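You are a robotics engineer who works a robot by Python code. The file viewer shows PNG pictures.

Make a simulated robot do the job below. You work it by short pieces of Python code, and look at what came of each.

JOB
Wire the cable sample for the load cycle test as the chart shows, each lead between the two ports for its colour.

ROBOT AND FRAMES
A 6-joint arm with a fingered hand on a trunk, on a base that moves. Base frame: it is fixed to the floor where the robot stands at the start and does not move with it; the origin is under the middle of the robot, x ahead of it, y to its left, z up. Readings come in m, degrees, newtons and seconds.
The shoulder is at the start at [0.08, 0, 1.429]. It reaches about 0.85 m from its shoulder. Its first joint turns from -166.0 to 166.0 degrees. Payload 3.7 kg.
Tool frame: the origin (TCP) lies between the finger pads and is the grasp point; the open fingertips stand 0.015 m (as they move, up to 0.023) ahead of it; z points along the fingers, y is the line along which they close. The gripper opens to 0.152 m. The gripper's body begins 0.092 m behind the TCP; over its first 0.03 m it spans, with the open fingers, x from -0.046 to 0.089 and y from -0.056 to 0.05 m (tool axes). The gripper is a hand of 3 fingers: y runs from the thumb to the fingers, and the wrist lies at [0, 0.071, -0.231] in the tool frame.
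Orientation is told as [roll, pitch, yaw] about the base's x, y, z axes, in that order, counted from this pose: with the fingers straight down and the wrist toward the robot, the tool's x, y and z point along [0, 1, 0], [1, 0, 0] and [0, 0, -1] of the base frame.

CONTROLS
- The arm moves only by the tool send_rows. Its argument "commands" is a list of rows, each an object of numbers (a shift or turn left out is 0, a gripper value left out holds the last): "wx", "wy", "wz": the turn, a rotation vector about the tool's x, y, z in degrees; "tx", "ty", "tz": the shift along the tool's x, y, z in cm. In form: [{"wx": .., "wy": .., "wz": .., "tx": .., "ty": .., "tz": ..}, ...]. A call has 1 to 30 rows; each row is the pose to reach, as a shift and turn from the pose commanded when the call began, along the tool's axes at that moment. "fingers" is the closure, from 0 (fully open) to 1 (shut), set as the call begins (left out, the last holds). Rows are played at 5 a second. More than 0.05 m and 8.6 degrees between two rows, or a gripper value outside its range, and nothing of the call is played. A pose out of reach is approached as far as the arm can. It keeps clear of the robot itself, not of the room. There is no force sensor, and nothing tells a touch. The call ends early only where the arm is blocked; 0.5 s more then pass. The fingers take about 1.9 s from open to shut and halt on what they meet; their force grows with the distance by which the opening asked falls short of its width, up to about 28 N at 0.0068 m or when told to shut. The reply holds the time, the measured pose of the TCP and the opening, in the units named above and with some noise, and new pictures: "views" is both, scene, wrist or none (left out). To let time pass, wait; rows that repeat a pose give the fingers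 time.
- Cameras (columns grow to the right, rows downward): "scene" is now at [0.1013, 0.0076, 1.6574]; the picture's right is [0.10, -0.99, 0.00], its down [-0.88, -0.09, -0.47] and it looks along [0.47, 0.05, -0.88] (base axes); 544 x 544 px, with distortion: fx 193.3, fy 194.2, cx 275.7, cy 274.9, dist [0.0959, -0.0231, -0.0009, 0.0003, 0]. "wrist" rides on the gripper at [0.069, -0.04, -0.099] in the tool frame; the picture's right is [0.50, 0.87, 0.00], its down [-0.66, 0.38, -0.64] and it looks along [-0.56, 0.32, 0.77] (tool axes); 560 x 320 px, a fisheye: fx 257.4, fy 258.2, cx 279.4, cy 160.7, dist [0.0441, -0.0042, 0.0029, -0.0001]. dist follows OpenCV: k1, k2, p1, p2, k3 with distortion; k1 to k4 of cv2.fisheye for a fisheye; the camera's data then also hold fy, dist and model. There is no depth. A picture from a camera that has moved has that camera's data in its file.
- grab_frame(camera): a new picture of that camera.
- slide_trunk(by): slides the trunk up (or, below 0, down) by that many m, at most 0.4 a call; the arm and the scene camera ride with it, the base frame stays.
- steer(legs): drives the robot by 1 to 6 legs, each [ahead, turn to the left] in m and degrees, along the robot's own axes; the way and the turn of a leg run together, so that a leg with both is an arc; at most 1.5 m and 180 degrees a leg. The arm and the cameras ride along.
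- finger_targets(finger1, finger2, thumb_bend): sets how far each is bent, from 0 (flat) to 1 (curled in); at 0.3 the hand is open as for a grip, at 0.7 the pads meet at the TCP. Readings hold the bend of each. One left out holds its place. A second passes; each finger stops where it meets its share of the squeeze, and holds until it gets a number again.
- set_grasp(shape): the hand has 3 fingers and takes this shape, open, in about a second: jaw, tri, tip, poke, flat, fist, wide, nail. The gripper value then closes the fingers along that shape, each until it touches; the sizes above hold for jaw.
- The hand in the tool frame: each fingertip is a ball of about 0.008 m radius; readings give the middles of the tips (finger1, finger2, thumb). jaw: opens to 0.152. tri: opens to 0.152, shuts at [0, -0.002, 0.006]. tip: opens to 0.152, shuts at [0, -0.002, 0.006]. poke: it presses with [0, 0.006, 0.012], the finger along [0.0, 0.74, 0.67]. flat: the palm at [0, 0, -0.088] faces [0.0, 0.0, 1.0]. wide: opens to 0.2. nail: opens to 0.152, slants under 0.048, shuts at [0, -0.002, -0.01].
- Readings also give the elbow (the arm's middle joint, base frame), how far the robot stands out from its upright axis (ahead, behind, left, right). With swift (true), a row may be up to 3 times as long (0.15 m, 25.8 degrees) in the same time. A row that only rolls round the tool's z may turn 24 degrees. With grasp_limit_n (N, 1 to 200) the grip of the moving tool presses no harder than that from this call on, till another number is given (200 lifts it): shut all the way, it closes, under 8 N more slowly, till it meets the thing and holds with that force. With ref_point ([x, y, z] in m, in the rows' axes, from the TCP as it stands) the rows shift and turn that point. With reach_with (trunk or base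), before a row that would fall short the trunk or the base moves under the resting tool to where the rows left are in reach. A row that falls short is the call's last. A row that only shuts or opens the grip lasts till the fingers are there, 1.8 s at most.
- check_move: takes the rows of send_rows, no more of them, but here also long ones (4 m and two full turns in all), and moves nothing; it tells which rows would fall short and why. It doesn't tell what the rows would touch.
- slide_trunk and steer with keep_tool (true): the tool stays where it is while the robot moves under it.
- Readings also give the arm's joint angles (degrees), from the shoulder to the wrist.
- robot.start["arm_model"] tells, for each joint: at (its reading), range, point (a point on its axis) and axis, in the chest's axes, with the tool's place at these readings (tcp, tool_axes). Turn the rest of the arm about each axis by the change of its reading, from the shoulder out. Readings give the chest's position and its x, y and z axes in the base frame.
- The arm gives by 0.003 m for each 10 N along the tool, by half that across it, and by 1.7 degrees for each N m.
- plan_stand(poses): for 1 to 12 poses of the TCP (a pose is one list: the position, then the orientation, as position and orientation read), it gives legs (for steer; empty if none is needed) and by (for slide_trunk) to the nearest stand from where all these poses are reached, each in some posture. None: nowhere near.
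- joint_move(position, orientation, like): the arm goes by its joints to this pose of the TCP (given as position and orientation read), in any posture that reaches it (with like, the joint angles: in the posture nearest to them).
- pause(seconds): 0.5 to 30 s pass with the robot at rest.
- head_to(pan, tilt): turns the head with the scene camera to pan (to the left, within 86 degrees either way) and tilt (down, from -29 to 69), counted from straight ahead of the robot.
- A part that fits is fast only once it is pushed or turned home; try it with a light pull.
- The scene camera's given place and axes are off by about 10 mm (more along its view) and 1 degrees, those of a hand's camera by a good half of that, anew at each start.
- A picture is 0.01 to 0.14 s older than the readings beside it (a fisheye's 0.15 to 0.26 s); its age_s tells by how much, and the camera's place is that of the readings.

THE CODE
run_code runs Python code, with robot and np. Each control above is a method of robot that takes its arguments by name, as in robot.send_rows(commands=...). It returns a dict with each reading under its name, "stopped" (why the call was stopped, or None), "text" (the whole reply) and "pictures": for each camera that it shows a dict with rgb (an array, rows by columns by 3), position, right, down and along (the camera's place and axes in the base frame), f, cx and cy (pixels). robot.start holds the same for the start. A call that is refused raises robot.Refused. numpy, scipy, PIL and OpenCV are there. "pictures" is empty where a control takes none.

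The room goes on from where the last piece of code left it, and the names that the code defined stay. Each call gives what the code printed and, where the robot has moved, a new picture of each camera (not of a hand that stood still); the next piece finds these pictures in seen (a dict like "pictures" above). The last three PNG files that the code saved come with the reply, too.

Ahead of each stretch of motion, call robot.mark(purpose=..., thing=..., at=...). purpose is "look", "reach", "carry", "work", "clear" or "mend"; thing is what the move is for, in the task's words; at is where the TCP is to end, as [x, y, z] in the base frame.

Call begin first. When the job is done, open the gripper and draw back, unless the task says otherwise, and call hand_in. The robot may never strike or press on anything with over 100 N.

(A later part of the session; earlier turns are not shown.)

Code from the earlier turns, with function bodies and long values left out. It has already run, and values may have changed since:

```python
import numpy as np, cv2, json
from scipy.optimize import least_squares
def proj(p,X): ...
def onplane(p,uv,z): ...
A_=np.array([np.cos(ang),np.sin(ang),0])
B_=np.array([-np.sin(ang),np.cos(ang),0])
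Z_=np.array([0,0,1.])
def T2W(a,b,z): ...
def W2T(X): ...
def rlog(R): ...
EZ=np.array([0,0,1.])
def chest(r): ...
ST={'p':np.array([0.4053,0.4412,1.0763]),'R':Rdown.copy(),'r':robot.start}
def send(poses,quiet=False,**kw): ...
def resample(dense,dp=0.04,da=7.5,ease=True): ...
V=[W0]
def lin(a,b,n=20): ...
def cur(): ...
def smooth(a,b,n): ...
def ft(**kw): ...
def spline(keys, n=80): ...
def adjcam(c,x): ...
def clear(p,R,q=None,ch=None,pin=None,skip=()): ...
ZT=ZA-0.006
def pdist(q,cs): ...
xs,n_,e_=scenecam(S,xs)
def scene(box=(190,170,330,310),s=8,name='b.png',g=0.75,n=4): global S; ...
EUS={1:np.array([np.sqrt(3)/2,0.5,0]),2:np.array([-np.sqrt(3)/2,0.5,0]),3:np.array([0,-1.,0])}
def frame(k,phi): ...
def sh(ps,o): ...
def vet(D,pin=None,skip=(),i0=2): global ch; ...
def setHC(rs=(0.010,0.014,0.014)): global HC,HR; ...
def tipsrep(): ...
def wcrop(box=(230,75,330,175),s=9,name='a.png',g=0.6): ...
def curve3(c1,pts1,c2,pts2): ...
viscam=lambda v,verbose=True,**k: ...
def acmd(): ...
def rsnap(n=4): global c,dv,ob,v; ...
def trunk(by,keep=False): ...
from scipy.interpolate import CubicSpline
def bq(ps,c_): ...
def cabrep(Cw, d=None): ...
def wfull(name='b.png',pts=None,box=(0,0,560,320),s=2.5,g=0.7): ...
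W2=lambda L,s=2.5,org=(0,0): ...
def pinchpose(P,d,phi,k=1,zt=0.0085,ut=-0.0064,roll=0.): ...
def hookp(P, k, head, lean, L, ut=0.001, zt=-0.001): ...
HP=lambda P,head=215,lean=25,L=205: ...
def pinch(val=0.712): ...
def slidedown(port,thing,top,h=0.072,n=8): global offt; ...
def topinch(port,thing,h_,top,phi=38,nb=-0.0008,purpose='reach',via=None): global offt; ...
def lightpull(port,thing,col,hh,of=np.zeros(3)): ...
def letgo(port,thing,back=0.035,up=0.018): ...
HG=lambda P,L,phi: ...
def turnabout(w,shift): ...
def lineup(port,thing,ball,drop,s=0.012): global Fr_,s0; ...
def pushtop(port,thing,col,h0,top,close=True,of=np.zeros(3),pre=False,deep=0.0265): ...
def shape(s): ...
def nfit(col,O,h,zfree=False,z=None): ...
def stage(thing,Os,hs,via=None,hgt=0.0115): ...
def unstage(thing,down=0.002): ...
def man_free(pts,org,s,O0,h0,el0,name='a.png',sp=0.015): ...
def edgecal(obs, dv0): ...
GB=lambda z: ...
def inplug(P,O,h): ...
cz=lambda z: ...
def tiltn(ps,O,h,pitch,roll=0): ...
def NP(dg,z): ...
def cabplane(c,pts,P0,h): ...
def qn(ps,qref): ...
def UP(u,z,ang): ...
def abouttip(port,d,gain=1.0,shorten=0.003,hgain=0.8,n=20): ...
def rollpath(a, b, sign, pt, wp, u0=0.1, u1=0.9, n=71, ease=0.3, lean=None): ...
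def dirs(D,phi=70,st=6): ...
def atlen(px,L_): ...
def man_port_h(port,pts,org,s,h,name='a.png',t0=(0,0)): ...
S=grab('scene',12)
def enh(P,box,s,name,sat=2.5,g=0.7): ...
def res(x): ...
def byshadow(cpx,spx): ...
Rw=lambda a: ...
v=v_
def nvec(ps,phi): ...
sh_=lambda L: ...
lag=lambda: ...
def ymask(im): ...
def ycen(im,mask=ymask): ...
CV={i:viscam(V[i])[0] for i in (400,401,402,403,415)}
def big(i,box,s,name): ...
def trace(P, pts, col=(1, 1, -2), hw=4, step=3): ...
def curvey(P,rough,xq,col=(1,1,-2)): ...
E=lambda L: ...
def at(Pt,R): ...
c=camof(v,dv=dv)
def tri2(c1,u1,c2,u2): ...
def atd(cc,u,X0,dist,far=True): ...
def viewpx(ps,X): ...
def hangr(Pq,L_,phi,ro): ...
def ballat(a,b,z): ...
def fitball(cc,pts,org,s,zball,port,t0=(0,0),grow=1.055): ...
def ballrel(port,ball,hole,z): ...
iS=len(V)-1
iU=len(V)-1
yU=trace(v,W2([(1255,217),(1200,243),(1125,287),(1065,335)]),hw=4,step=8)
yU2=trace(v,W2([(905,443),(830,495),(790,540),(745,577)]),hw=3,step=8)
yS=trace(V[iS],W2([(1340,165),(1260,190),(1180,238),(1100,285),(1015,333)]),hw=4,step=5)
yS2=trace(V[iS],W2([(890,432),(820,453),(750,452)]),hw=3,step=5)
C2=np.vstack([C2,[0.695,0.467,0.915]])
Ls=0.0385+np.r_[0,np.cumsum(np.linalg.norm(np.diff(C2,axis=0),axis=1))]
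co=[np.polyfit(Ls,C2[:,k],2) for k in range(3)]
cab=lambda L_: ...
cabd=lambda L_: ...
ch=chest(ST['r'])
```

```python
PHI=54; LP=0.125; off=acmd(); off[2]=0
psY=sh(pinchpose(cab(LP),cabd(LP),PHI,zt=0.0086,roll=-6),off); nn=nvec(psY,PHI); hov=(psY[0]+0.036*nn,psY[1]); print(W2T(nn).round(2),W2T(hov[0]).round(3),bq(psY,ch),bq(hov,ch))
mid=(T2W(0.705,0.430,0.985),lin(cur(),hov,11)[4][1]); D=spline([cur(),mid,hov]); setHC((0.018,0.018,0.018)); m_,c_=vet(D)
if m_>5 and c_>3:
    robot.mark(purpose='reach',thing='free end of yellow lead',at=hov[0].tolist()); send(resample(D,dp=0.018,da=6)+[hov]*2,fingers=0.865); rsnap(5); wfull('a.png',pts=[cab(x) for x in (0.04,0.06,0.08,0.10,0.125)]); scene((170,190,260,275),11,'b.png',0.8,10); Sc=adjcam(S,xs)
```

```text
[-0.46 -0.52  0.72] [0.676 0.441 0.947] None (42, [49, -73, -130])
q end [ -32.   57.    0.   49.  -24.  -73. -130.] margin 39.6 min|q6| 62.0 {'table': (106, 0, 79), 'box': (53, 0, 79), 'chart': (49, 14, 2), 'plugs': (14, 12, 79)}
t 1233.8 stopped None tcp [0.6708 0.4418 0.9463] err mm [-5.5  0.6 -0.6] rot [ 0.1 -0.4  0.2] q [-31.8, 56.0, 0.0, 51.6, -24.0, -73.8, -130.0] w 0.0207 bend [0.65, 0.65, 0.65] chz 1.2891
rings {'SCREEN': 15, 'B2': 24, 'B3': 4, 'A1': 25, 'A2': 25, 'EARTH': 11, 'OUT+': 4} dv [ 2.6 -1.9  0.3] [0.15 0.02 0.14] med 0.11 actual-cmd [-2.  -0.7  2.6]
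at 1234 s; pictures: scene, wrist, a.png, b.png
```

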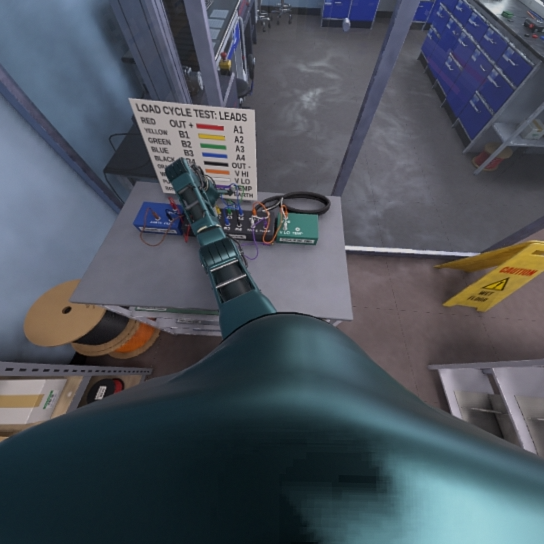

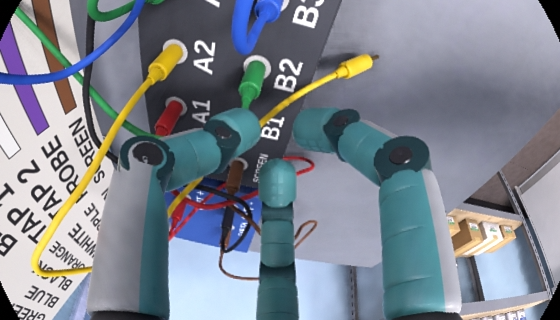

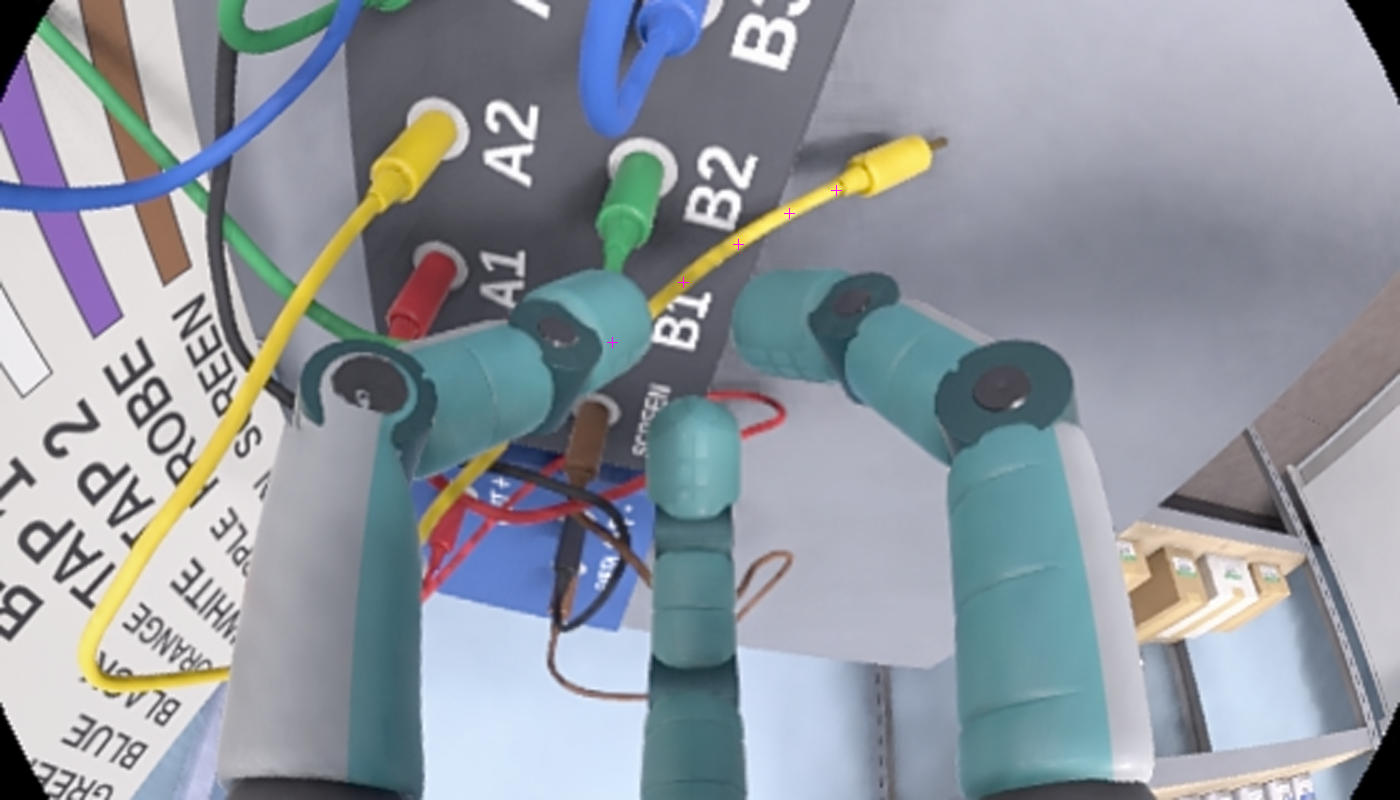

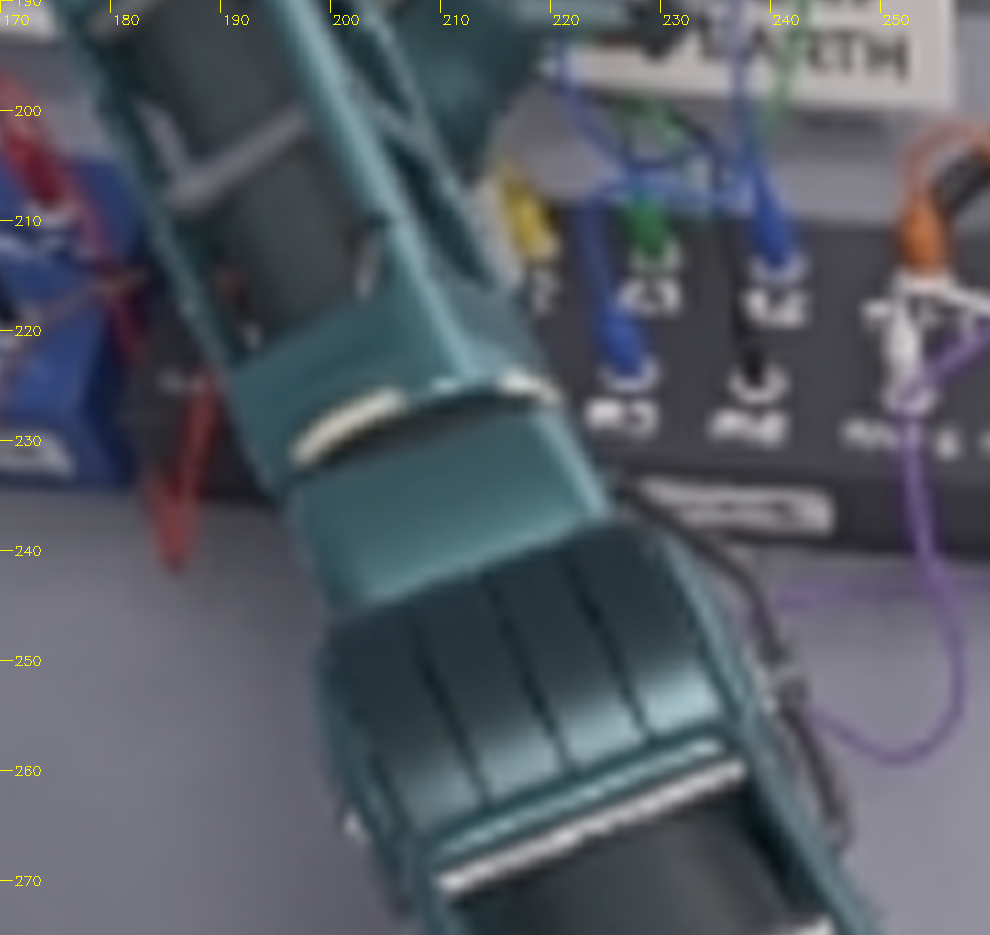

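```python
iH=len(V)-1; CV[iH]=c; iP=iU-1; CV[iP]=viscam(V[iP])[0]
obs=[(CV[iH],trace(v,W2([(830,191),(790,212),(740,241),(690,279),(660,304)]),hw=4,step=5)),(CV[iH],trace(v,W2([(495,452),(465,485),(432,520)]),col=(0,1,-1),hw=4,step=5)),
     (CV[iU],yU),(CV[iU],yU2[:5]),(CV[iP],trace(V[iP],[(512,152),(490,163),(465,178),(446,190)],hw=5,step=6))]
yS_=trace(V[iS],W2([(1340,165),(1260,190),(1180,238),(1100,285),(1015,333)]),hw=4,step=6)
def fitcurve(obs,ctrl,wreg=0.4,wprior=0.02):
    ctrl=np.array(ctrl); m=len(ctrl)
    def cv(x): P=ctrl+x.reshape(m,3); L=np.r_[0,np.cumsum(np.linalg.norm(np.diff(ctrl,axis=0),axis=1))]; return CubicSpline(L,P)(np.linspace(0,L[-1],120))
    def res(x):
        X=cv(x); X=np.array([T2W(*q) for q in X[[0]]])*0+ (X[:,[0]]*A_+X[:,[1]]*B_+X[:,[2]]*Z_)+T2W(0,0,0); out=[]
        for cc,q,*w in obs:
            u=proj(cc,X); out+=[pdist(p_,[u])*(w[0] if w else 1) for p_ in np.array(q,float)]
        P=ctrl+x.reshape(m,3); return np.r_[out,x*1000*wprior,(np.diff(P,3,axis=0)*1000*wreg*0.2).ravel()]
    s=least_squares(res,np.zeros(3*m),x_scale=0.001); print('rms',np.sqrt(np.mean(s.fun[:sum(len(o[1]) for o in obs)]**2)).round(2)); return cv(s.x)
ctrl=[W2T(cab(x)) for x in (0.036,0.06,0.085,0.11,0.135)]+[np.array([0.712,0.488,0.934]),np.array([0.722,0.506,0.946])]
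Cf=fitcurve(obs,ctrl); print(Cf[::10].round(4))
Cf2=fitcurve(obs+[(CV[iS],yS_,0.6)],ctrl); print(Cf2[::10].round(4))
for dz in (0,-0.02,-0.04): print(dz,bq(psY,(ch[0]+dz*Z_,ch[1])))
```

```text
rings {'B2': 6, 'B3': 25, 'A1': 17, 'A2': 16, 'A3': 26, 'OUT-': 11, 'EARTH': 7, 'OUT+': 24} dv [-0.3 -1.1 -0.6] [0.28 0.06 0.3 ] med 0.22 actual-cmd [-3.9 -0.2 -0.6]
rms 0.21
[[0.6384 0.4328 0.8577]
 [0.6485 0.4356 0.8681]
 [0.6578 0.4387 0.8777]
 [0.6661 0.4422 0.8866]
 [0.6735 0.4464 0.8947]
 [0.6801 0.4517 0.9019]
 [0.6866 0.4583 0.9082]
 [0.6935 0.4664 0.9136]
 [0.7009 0.4756 0.9185]
 [0.7088 0.4859 0.9234]
 [0.7172 0.4975 0.9287]
 [0.7265 0.511  0.935 ]]
rms 0.27
[[0.6377 0.433  0.8568]
 [0.6493 0.436  0.8687]
 [0.6596 0.4397 0.8795]
 [0.6688 0.4441 0.8891]
 [0.6765 0.4494 0.8974]
 [0.6831 0.4556 0.9044]
 [0.6895 0.4624 0.9105]
 [0.6964 0.4696 0.9159]
 [0.7036 0.4775 0.921 ]
 [0.7107 0.4864 0.926 ]
 [0.7182 0.4966 0.9314]
 [0.7264 0.5086 0.9375]]
0 None
-0.02 (24, [26, -61, -123])
-0.04 (29, [31, -66, -125])
at 1234 s; pictures: none, as the robot has not moved
```

```python
Cm=(Cf+Cf2)/2; Cw=np.array([T2W(*q) for q in Cm]); Lw=0.0375+np.r_[0,np.cumsum(np.linalg.norm(np.diff(Cm,axis=0),axis=1))]
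cab=lambda L_:np.array([np.interp(L_,Lw,Cw[:,k]) for k in range(3)]); cabd=lambda L_:(cab(L_-0.006)-cab(L_+0.006))/np.linalg.norm(cab(L_-0.006)-cab(L_+0.006))
setHC((0.018,0.018,0.018)); c2=(ch[0]-0.03*Z_,ch[1])
for L_ in (0.115,0.122,0.13):
    dd=W2T(cabd(L_)); print(L_,W2T(cab(L_)).round(3),round(np.degrees(np.arctan2(dd[1],dd[0]))%360),round(np.degrees(np.arcsin(dd[2]))))
    for phi in (62,68):
        for ro in (-25,-12,0):
            ps=pinchpose(cab(L_),cabd(L_),phi,zt=0.0086,roll=ro); cl=clear(*ps); t1_=ps[0]+ps[1]@(0.0203*EUS[1]+0.0095*EZ); print('   ',phi,ro,cl['box'],cl['plugs'],bq(ps,c2),'f1 gap',round(np.linalg.norm(Cw-t1_,axis=1).min()*1000-11.1,1),'turn',round(np.degrees(np.linalg.norm(rlog(ps[1]@cur()[1].T)))))
```

```text
0.115 [0.688 0.46  0.909] 227 -31
    62 -25 (20, 12) (4, 12) None f1 gap 3.2 turn 24
    62 -12 (23, 12) (1, 12) None f1 gap 3.2 turn 12
    62 0 (25, 0) (-1, 12) (24, [26, -64, -126]) f1 gap 3.0 turn 7
    68 -25 (20, 12) (4, 12) None f1 gap 1.0 turn 23
    68 -12 (22, 0) (1, 12) (34, [40, -66, -138]) f1 gap 0.9 turn 11
    68 0 (22, 0) (-1, 12) (43, [47, -69, -129]) f1 gap 0.7 turn 5
0.122 [0.692 0.464 0.912] 228 -28
    62 -25 (23, 12) (5, 0) None f1 gap 3.0 turn 25
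    62 -12 (26, 12) (7, 0) None f1 gap 3.0 turn 14
    62 0 (29, 6) (6, 12) None f1 gap 2.9 turn 10
    68 -25 (23, 12) (5, 0) None f1 gap 0.7 turn 24
    68 -12 (27, 12) (7, 0) None f1 gap 0.7 turn 11
    68 0 (27, 0) (6, 12) (31, [33, -65, -128]) f1 gap 0.6 turn 6
0.13 [0.697 0.47  0.916] 229 -25
    62 -25 (26, 12) (3, 0) None f1 gap 2.5 turn 27
    62 -12 (29, 12) (5, 0) None f1 gap 2.5 turn 17
    62 0 (33, 6) (8, 0) None f1 gap 2.5 turn 13
    68 -25 (27, 12) (3, 0) None f1 gap 0.2 turn 25
    68 -12 (30, 12) (5, 0) None f1 gap 0.2 turn 13
    68 0 (32, 0) (7, 0) None f1 gap 0.1 turn 8
at 1234 s; pictures: none, as the robot has not moved
```

```python
PHI=68; LP=0.122; off=T2W(-0.004,0,0.001)
psY=sh(pinchpose(cab(LP),cabd(LP),PHI,zt=0.0086),off); ab=(psY[0]+0.039*Z_,psY[1]); mid=((cur()[0]+ab[0])/2+0.004*Z_-0.002*A_+0.002*B_,lin(cur(),ab,3)[1][1]); D=spline([cur(),mid,ab]); m_,c_=vet(D)
if m_>5:
    robot.mark(purpose='reach',thing='free end of yellow lead',at=psY[0].tolist()); send(resample(D,dp=0.010,da=5)+[ab]); trunk(-0.03); rsnap(5); cabrep(Cw); wfull('a.png',pts=list(Cw[::8]),box=(180,40,380,220),s=5.5)
```

```text
q end [ -34.   67.    0.   30.  -29.  -64. -128.] margin 28.2 min|q6| 64.0 {'table': (107, 0, 2), 'box': (53, 0, 2), 'chart': (75, 16, 78), 'plugs': (14, 12, 2)}
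t 1235.3 stopped None tcp [0.6857 0.4595 0.9575] err mm [-5.2  0.5 -0.8] rot [-0.  -0.1  0.3] q [-34.0, 64.3, 0.0, 35.6, -28.5, -66.9, -129.5] w 0.0207 bend [0.65, 0.65, 0.65] chz 1.289
t 1236.3 stopped None tcp [0.6842 0.4602 0.9285] err mm [-6.7  1.2 -0.3] rot [-0.  -0.1  0.3] q [-34.0, 64.0, 0.0, 36.3, -28.4, -67.3, -129.7] w 0.0207 bend [0.65, 0.65, 0.65] chz 1.2595
rings {'SCREEN': 16, 'B1': 7, 'B2': 26, 'A1': 20, 'A2': 25, 'OUT-': 4, 'EARTH': 11, 'OUT+': 6} dv [ 1.9 -1.3  0.9] [-0.    0.02  0.1 ] med 0.1 actual-cmd [-3.7 -0.4  0.9]
cable from pair middle: side 0.4 above -10.1 | tip heights over table [101.6 105.2 104.6] dist [np.float64(21.3), np.float64(18.5), np.float64(19.1)]
at 1236 s; pictures: scene, wrist, a.png
```

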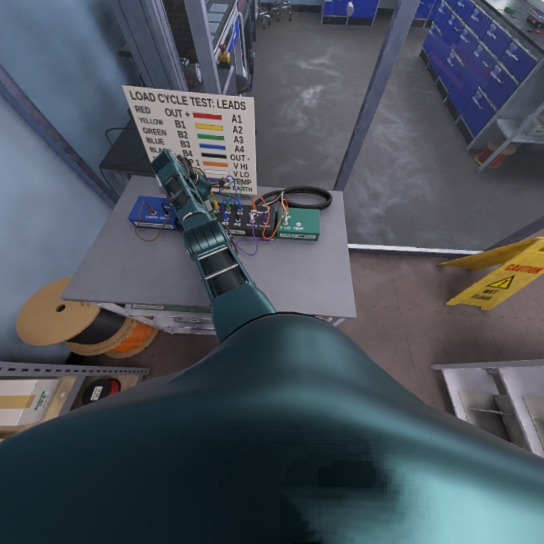

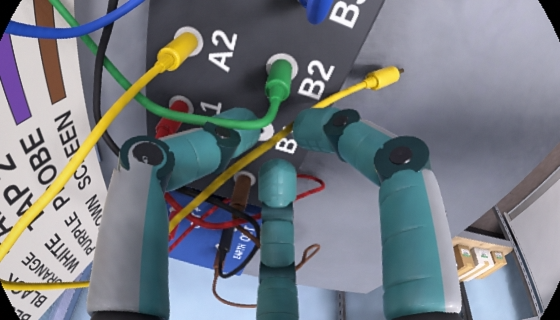

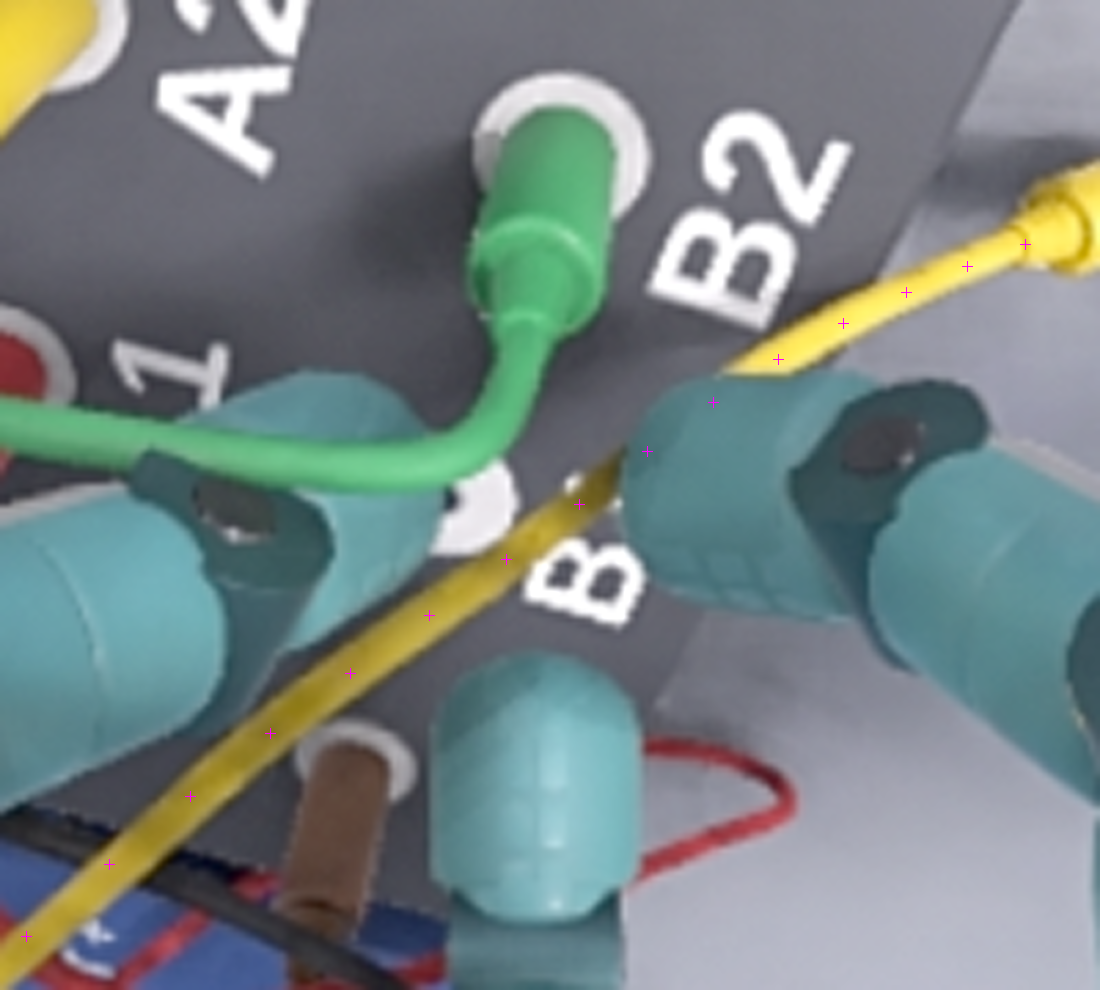

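```python
iQ=len(V)-1; CV[iQ]=c
yQ=trace(v,W2([(190,790),(270,728),(350,668),(430,612),(505,555),(570,508)],5.5,(180,40)),col=(0.5,1,-1.5),hw=6,step=6); yQ2=trace(v,W2([(780,355),(843,320),(905,289),(967,262)],5.5,(180,40)),hw=5,step=6)
Cf3=fitcurve(obs+[(CV[iS],yS_,0.6),(c,yQ),(c,yQ2)],ctrl); print(Cf3[50:90:10].round(4)); Cw=np.array([T2W(*q) for q in Cf3]); Lw=0.0375+np.r_[0,np.cumsum(np.linalg.norm(np.diff(Cf3,axis=0),axis=1))]
cabrep(Cw); psY=sh(pinchpose(cab(LP),cabd(LP),PHI,zt=0.0084),acmd()); psY=(psY[0],cur()[1]); print(W2T(psY[0]-cur()[0])*1000)
robot.mark(purpose='reach',thing='free end of yellow lead',at=psY[0].tolist()); send(smooth(cur(),psY,3)+[psY]*3); rsnap(4); cabrep(Cw)
print(curvey(v,[(258,161),(267,154.5),(276,148)],267,col=(0.5,1,-1.5))); wcrop((225,110,315,190),11,'a.png',0.7)
```

```text
rms 0.28
[[0.6835 0.4557 0.9051]
 [0.6901 0.4624 0.9117]
 [0.697  0.4693 0.9176]
 [0.704  0.4767 0.923 ]]
cable from pair middle: side -0.2 above -8.6 | tip heights over table [101.6 105.2 104.6] dist [np.float64(21.4), np.float64(18.2), np.float64(17.8)]
[-1.253  -0.3985 -9.6556]
t 1237.5 stopped None tcp [0.6841 0.4589 0.9175] err mm [-5.5  0.3 -1.6] rot [-0.  -0.1  0.3] q [-34.0, 63.3, 0.0, 35.9, -28.6, -66.2, -129.1] w 0.0218 bend [0.65, 0.65, 0.64] chz 1.2595
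rings {'SCREEN': 14, 'B1': 8, 'B2': 25, 'A1': 7, 'A2': 25, 'OUT-': 12, 'EARTH': 10, 'OUT+': 7} dv [ 1.6 -1.4  2.3] [ 0.07 -0.01  0.09] med 0.12 actual-cmd [-3.2 -0.7  1.9]
cable from pair middle: side -0.2 above -1.8 | tip heights over table [92.9 96.5 95.9] dist [np.float64(15.3), np.float64(15.8), np.float64(15.3)]
152.86773831815273
at 1238 s; pictures: scene, wrist, a.png
```

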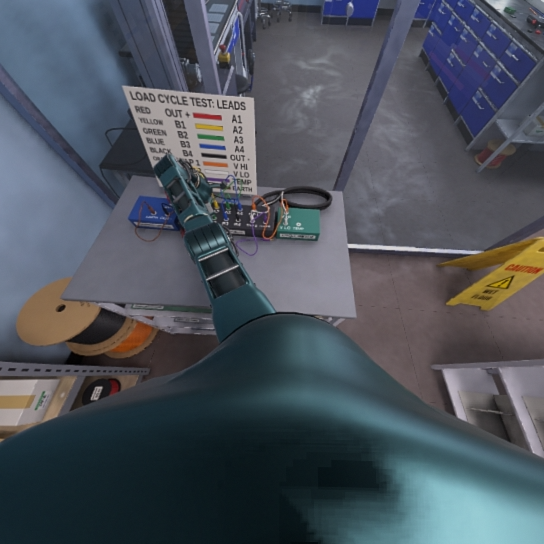

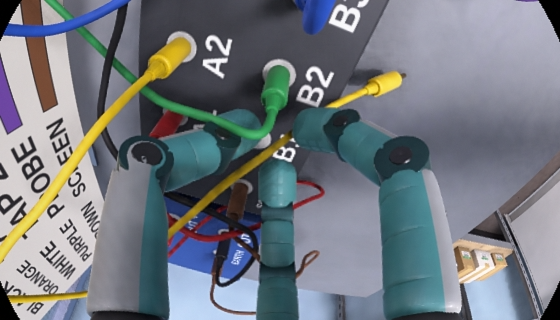

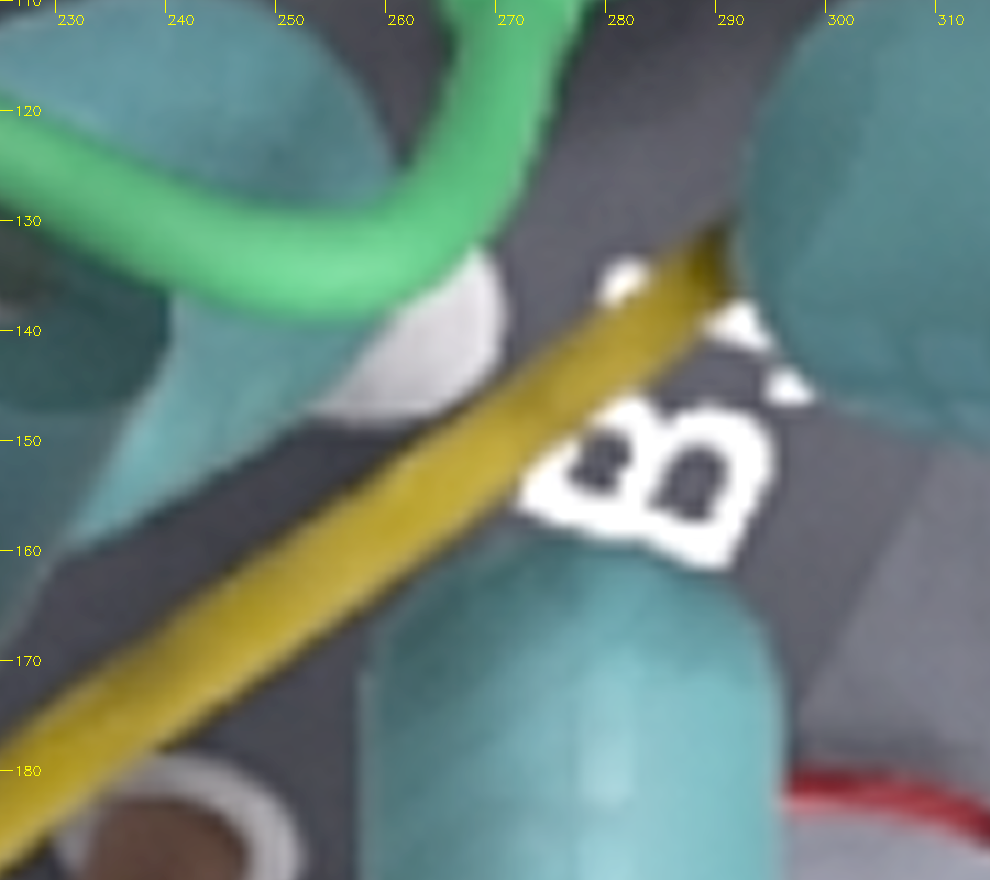

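```python
t1=(cur()[0]-0.0018*nvec(cur(),PHI),cur()[1]); robot.mark(purpose='reach',thing='free end of yellow lead',at=t1[0].tolist()); send([t1]*3); rsnap(3); cabrep(Cw)
y267=curvey(v,[(258,162),(267,155.5),(276,148.5)],267,col=(0.5,1,-1.5)); print(y267)
if 154<y267<157: print(pinch()); rsnap(3)
wcrop((225,110,315,190),11,'a.png',0.7)
```

```text
t 1238.2 stopped None tcp [0.6835 0.4592 0.9154] err mm [-6.7 -0.  -2.1] rot [-0.  -0.1  0.3] q [-34.0, 63.3, 0.0, 35.3, -28.7, -65.8, -128.8] w 0.0206 bend [0.65, 0.65, 0.65] chz 1.2596
rings {'SCREEN': 17, 'B1': 6, 'B2': 25, 'A1': 12, 'A2': 25, 'OUT-': 12, 'EARTH': 9, 'OUT+': 9} dv [ 1.8 -1.5  2. ] [0.12 0.01 0.19] med 0.13 actual-cmd [-4.  -1.2  1.8]
cable from pair middle: side 0.5 above -0.4 | tip heights over table [91.3 94.8 94.4] dist [np.float64(14.1), np.float64(15.8), np.float64(16.8)]
152.0887539158766
at 1238 s; pictures: scene, wrist, a.png
```

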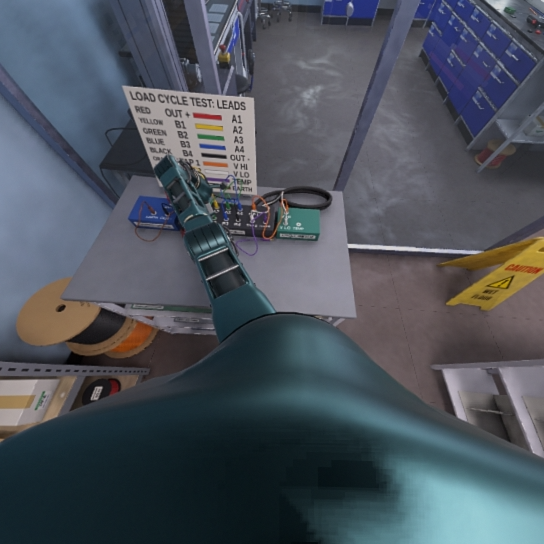

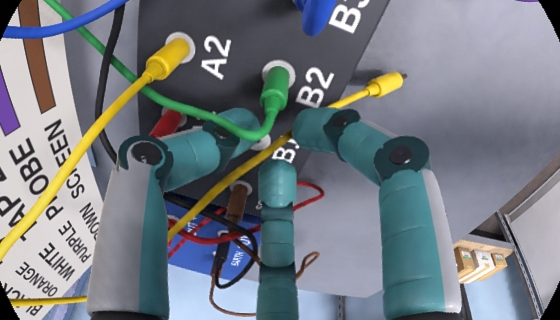

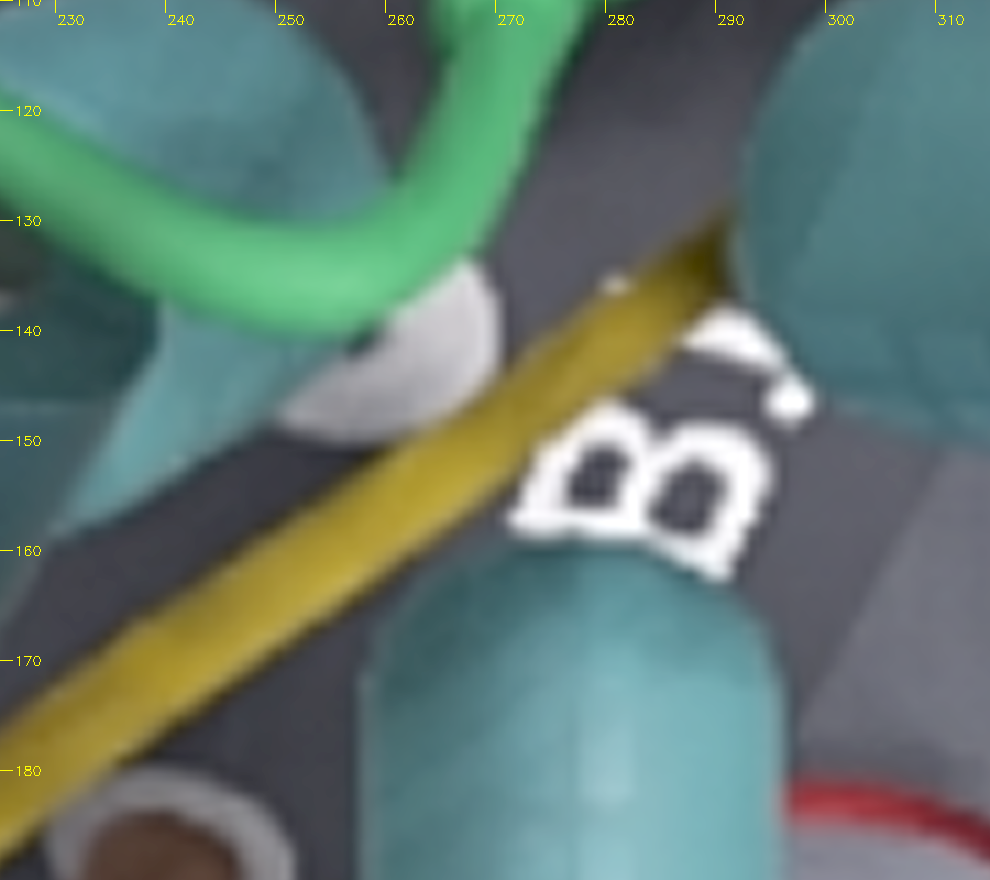

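```python
ft(finger1=0.38); rsnap(3)
y267=curvey(v,[(258,162),(267,155.5),(276,148.5)],267,col=(0.5,1,-1.5)); print(y267)
if 154<y267<157: print(pinch()); rsnap(3)
wcrop((225,110,315,190),11,'a.png',0.7)
```

```text
t 1239.3 stopped None tcp [0.6834 0.4592 0.9153] err mm [-6.8 -0.  -2.2] rot [-0.  -0.1  0.3] q [-34.0, 63.3, 0.0, 35.3, -28.7, -65.8, -128.8] w 0.0602 bend [0.41, 0.65, 0.65] chz 1.2595
tips r,z [(0.0637, 0.0074), (0.0179, 0.0056), (0.019, 0.0076)]
rings {'SCREEN': 14, 'B1': 11, 'B2': 25, 'A1': 12, 'A2': 25, 'OUT-': 12, 'EARTH': 9, 'OUT+': 10} dv [ 1.9 -1.5  2.1] [ 0.13 -0.02  0.18] med 0.12 actual-cmd [-4.  -1.2  1.7]
155.62816758368297
t 1240.2 stopped None tcp [0.6835 0.4591 0.9151] err mm [-6.8 -0.1 -2.4] rot [-0.  -0.1  0.3] q [-34.0, 63.3, 0.0, 35.3, -28.7, -65.8, -128.8] w 0.0579 bend [0.38, 0.7, 0.7] chz 1.2595
tips r,z [(0.0678, 0.0072), (0.0086, 0.0056), (0.0081, 0.0061)]
tips [[58.9, 33.6, 7.2], [-7.8, 3.6, 5.6], [0.1, -8.1, 6.1]] gap 14.1
0.014126216761751886
rings {'SCREEN': 10, 'B2': 25, 'A1': 13, 'A2': 25, 'OUT-': 12, 'EARTH': 9} dv [ 1.9 -1.5  1.9] [0.15 0.03 0.18] med 0.11 actual-cmd [-3.9 -1.2  1.3]
at 1240 s; pictures: scene, wrist, a.png
```

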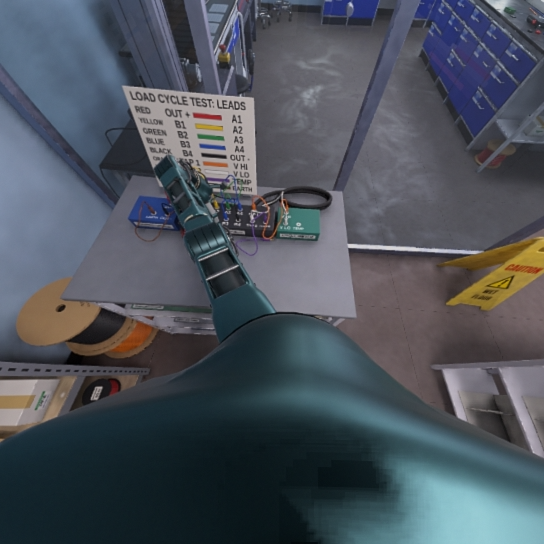

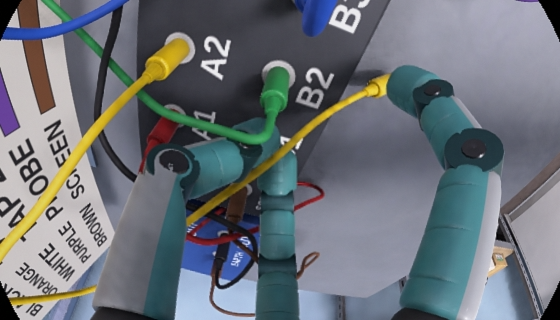

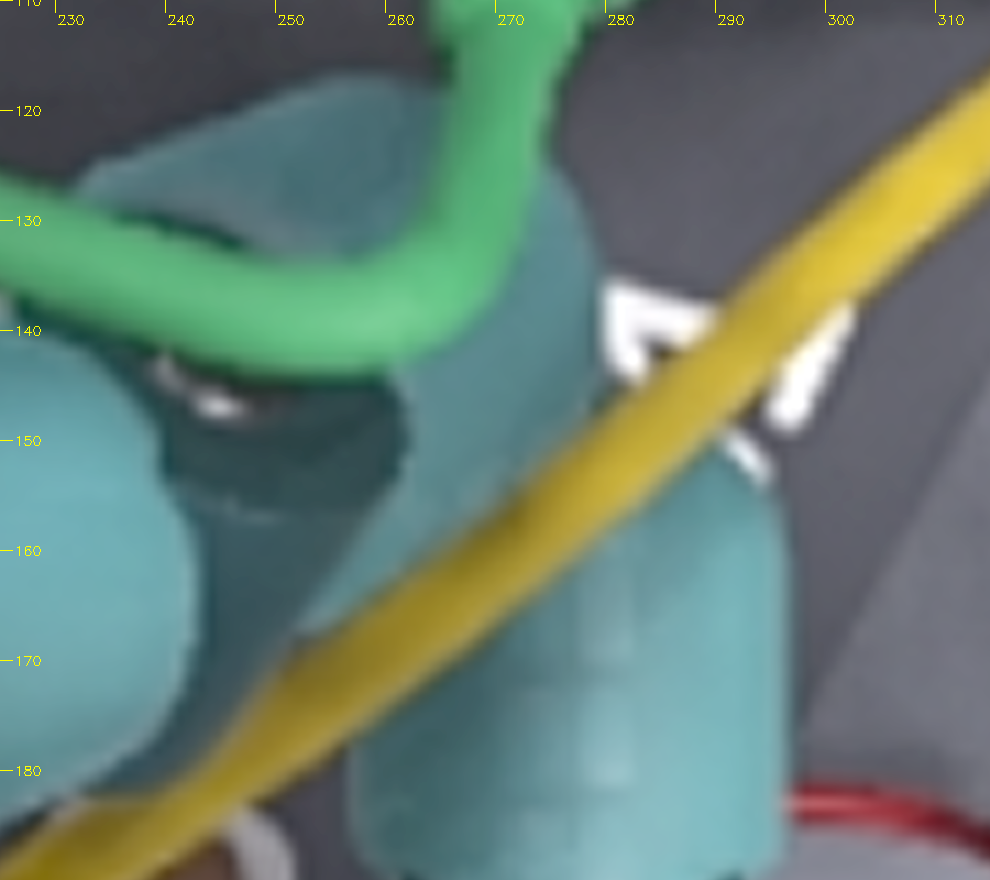

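```python
Fq=cur()[1]@frame(1,PHI); t1=(cur()[0]+0.0026*Fq[:,1]+0.0016*Fq[:,0],cur()[1]); robot.mark(purpose='mend',thing='free end of yellow lead',at=t1[0].tolist())
ft(finger2=0.645,thumb_bend=0.645); send([t1]*3); rsnap(3); cabrep(Cw)
y267=curvey(v,[(258,162),(267,155.5),(276,148.5)],267,col=(0.5,1,-1.5)); print(y267); wcrop((225,110,315,190),11,'b.png',0.7)
if 153.7<y267<156.5: print(pinch()); rsnap(3)
wcrop((225,110,315,190),11,'a.png',0.7)
```

```text
t 1241.1 stopped None tcp [0.6834 0.4593 0.9151] err mm [-6.9  0.  -2.4] rot [-0.  -0.1  0.3] q [-34.0, 63.3, 0.0, 35.3, -28.7, -65.8, -128.8] w 0.065 bend [0.38, 0.64, 0.64] chz 1.2595
tips r,z [(0.069, 0.0071), (0.0198, 0.0062), (0.0186, 0.0057)]
t 1241.9 stopped None tcp [0.6838 0.4579 0.9176] err mm [-6.9  0.6 -2.2] rot [-0.  -0.1  0.3] q [-33.9, 63.0, 0.0, 36.4, -28.5, -66.4, -129.3] w 0.065 bend [0.38, 0.64, 0.64] chz 1.2595
rings {'SCREEN': 14, 'B1': 13, 'B2': 26, 'A1': 11, 'A2': 25, 'OUT-': 11, 'EARTH': 10, 'OUT+': 10} dv [ 2.2 -0.5  1.9] [0.16 0.   0.11] med 0.15 actual-cmd [-4.5  0.   0.7]
cable from pair middle: side -0.2 above -1.4 | tip heights over table [86.7 95.5 95.9] dist [np.float64(46.4), np.float64(17.0), np.float64(16.5)]
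155.3159891403379
t 1242.8 stopped None tcp [0.6839 0.4578 0.9178] err mm [-6.7  0.5 -2. ] rot [-0.  -0.1  0.3] q [-33.9, 63.0, 0.0, 36.4, -28.5, -66.4, -129.3] w 0.0579 bend [0.38, 0.7, 0.7] chz 1.2596
tips r,z [(0.069, 0.0071), (0.0079, 0.0059), (0.0077, 0.0064)]
tips [[60.0, 34.1, 7.1], [-6.8, 4.0, 5.9], [-0.1, -7.7, 6.4]] gap 13.5
0.013491849391391827
rings {'SCREEN': 10, 'B2': 25, 'A1': 15, 'A2': 25, 'OUT-': 12, 'EARTH': 9} dv [ 2.3 -1.3  1.6] [0.16 0.02 0.14] med 0.11 actual-cmd [-4.2 -0.9  0.5]
at 1243 s; pictures: scene, wrist, b.png, a.png
```

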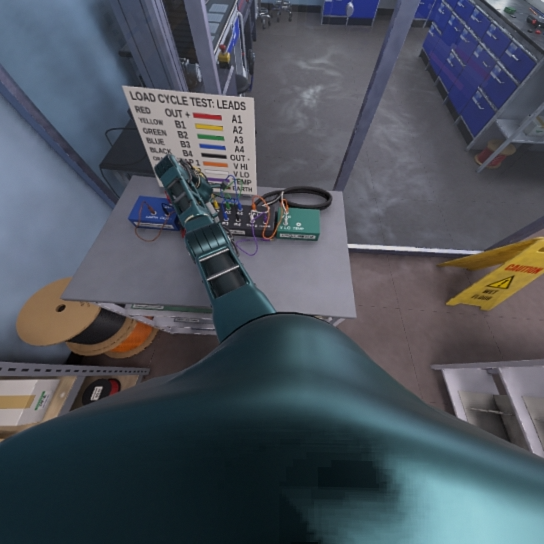

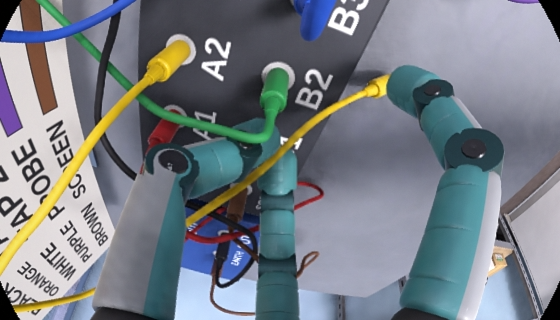

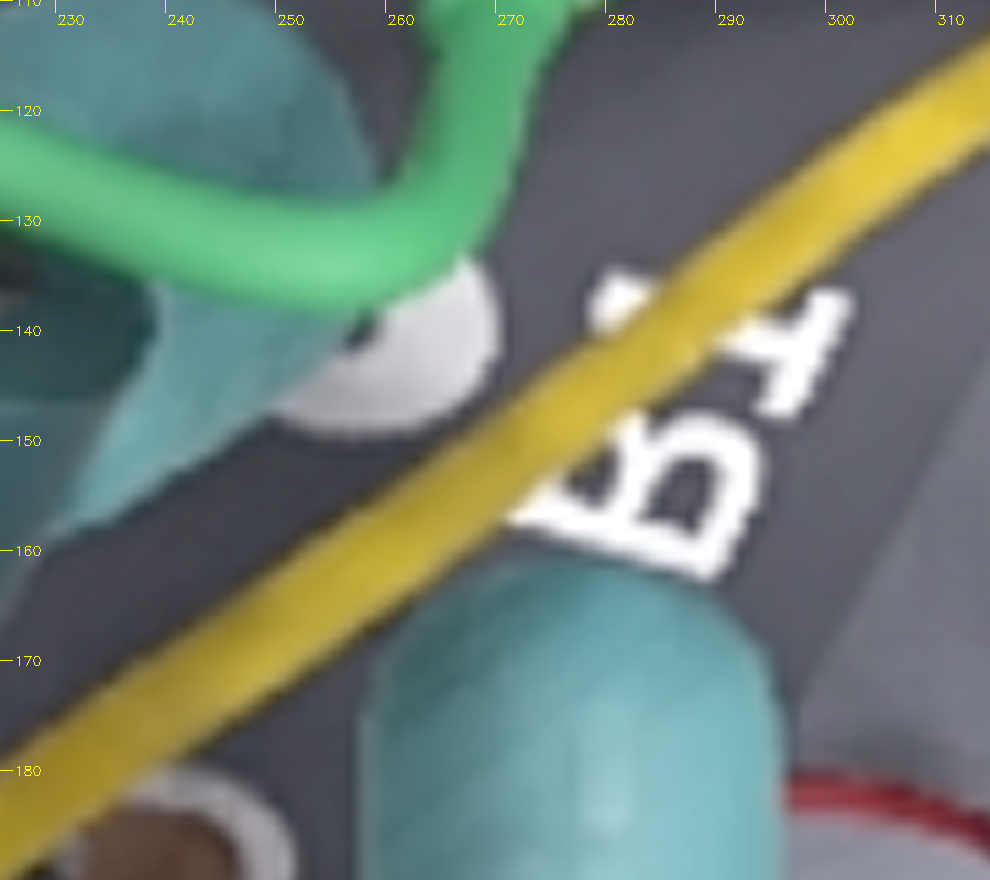

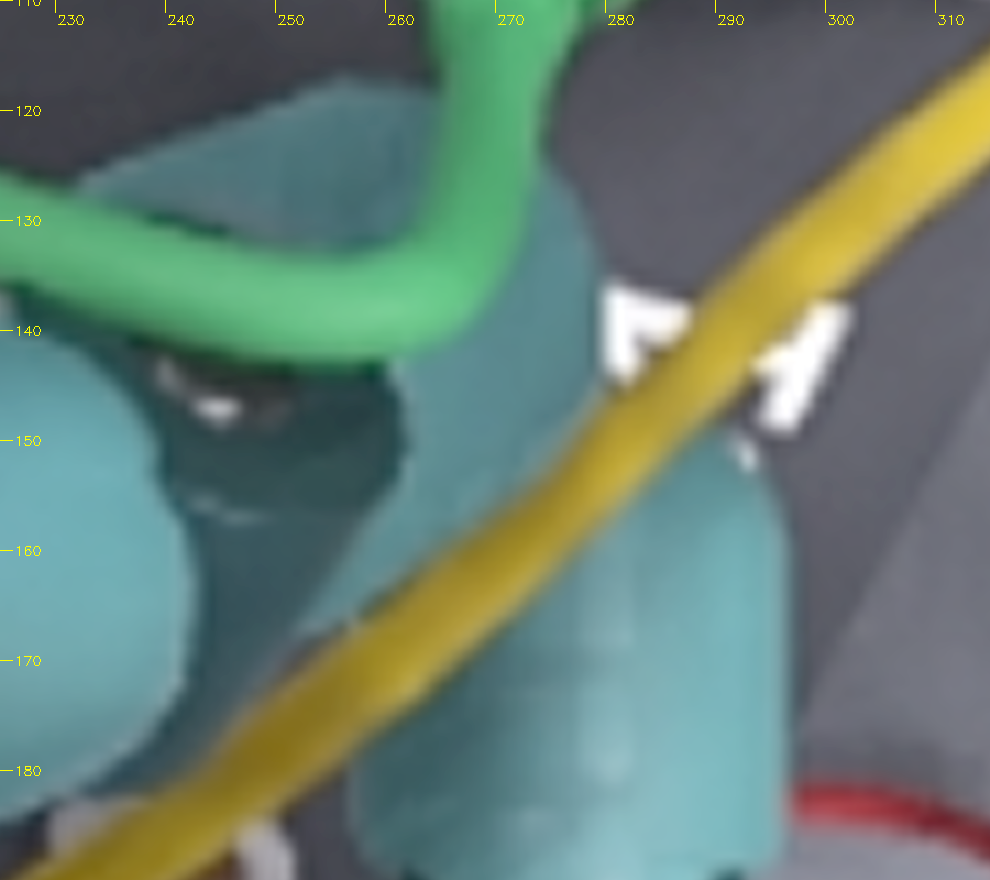

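```python
robot.mark(purpose='mend',thing='free end of yellow lead',at=cur()[0].tolist())
send([cur()]*6,fingers=0.865); tipsrep(); rsnap(3)
y267=curvey(v,[(258,162),(267,155.5),(276,148.5)],267,col=(0.5,1,-1.5)); print(y267); wcrop((225,110,315,190),11,'b.png',0.7)
if 152.5<y267<155.6: print(pinch()); rsnap(3)
wcrop((225,110,315,190),11,'a.png',0.7)
```

```text
t 1244.6 stopped None tcp [0.6838 0.4578 0.9178] err mm [-6.8  0.5 -2. ] rot [-0.  -0.1  0.3] q [-33.9, 63.0, 0.0, 36.4, -28.5, -66.4, -129.3] w 0.0217 bend [0.63, 0.67, 0.65] chz 1.2595
tips [[19.1, 11.5, 4.3], [-12.9, 6.6, 4.2], [0.1, -15.5, 4.9]] gap 25.6
rings {'SCREEN': 12, 'B1': 11, 'B2': 26, 'A1': 11, 'A2': 25, 'OUT-': 12, 'EARTH': 10, 'OUT+': 8} dv [ 2.6 -1.3  1.3] [0.13 0.03 0.14] med 0.13 actual-cmd [-4.3 -0.8  0.4]
158.36496662805794
at 1245 s; pictures: scene, wrist, b.png, a.png
```

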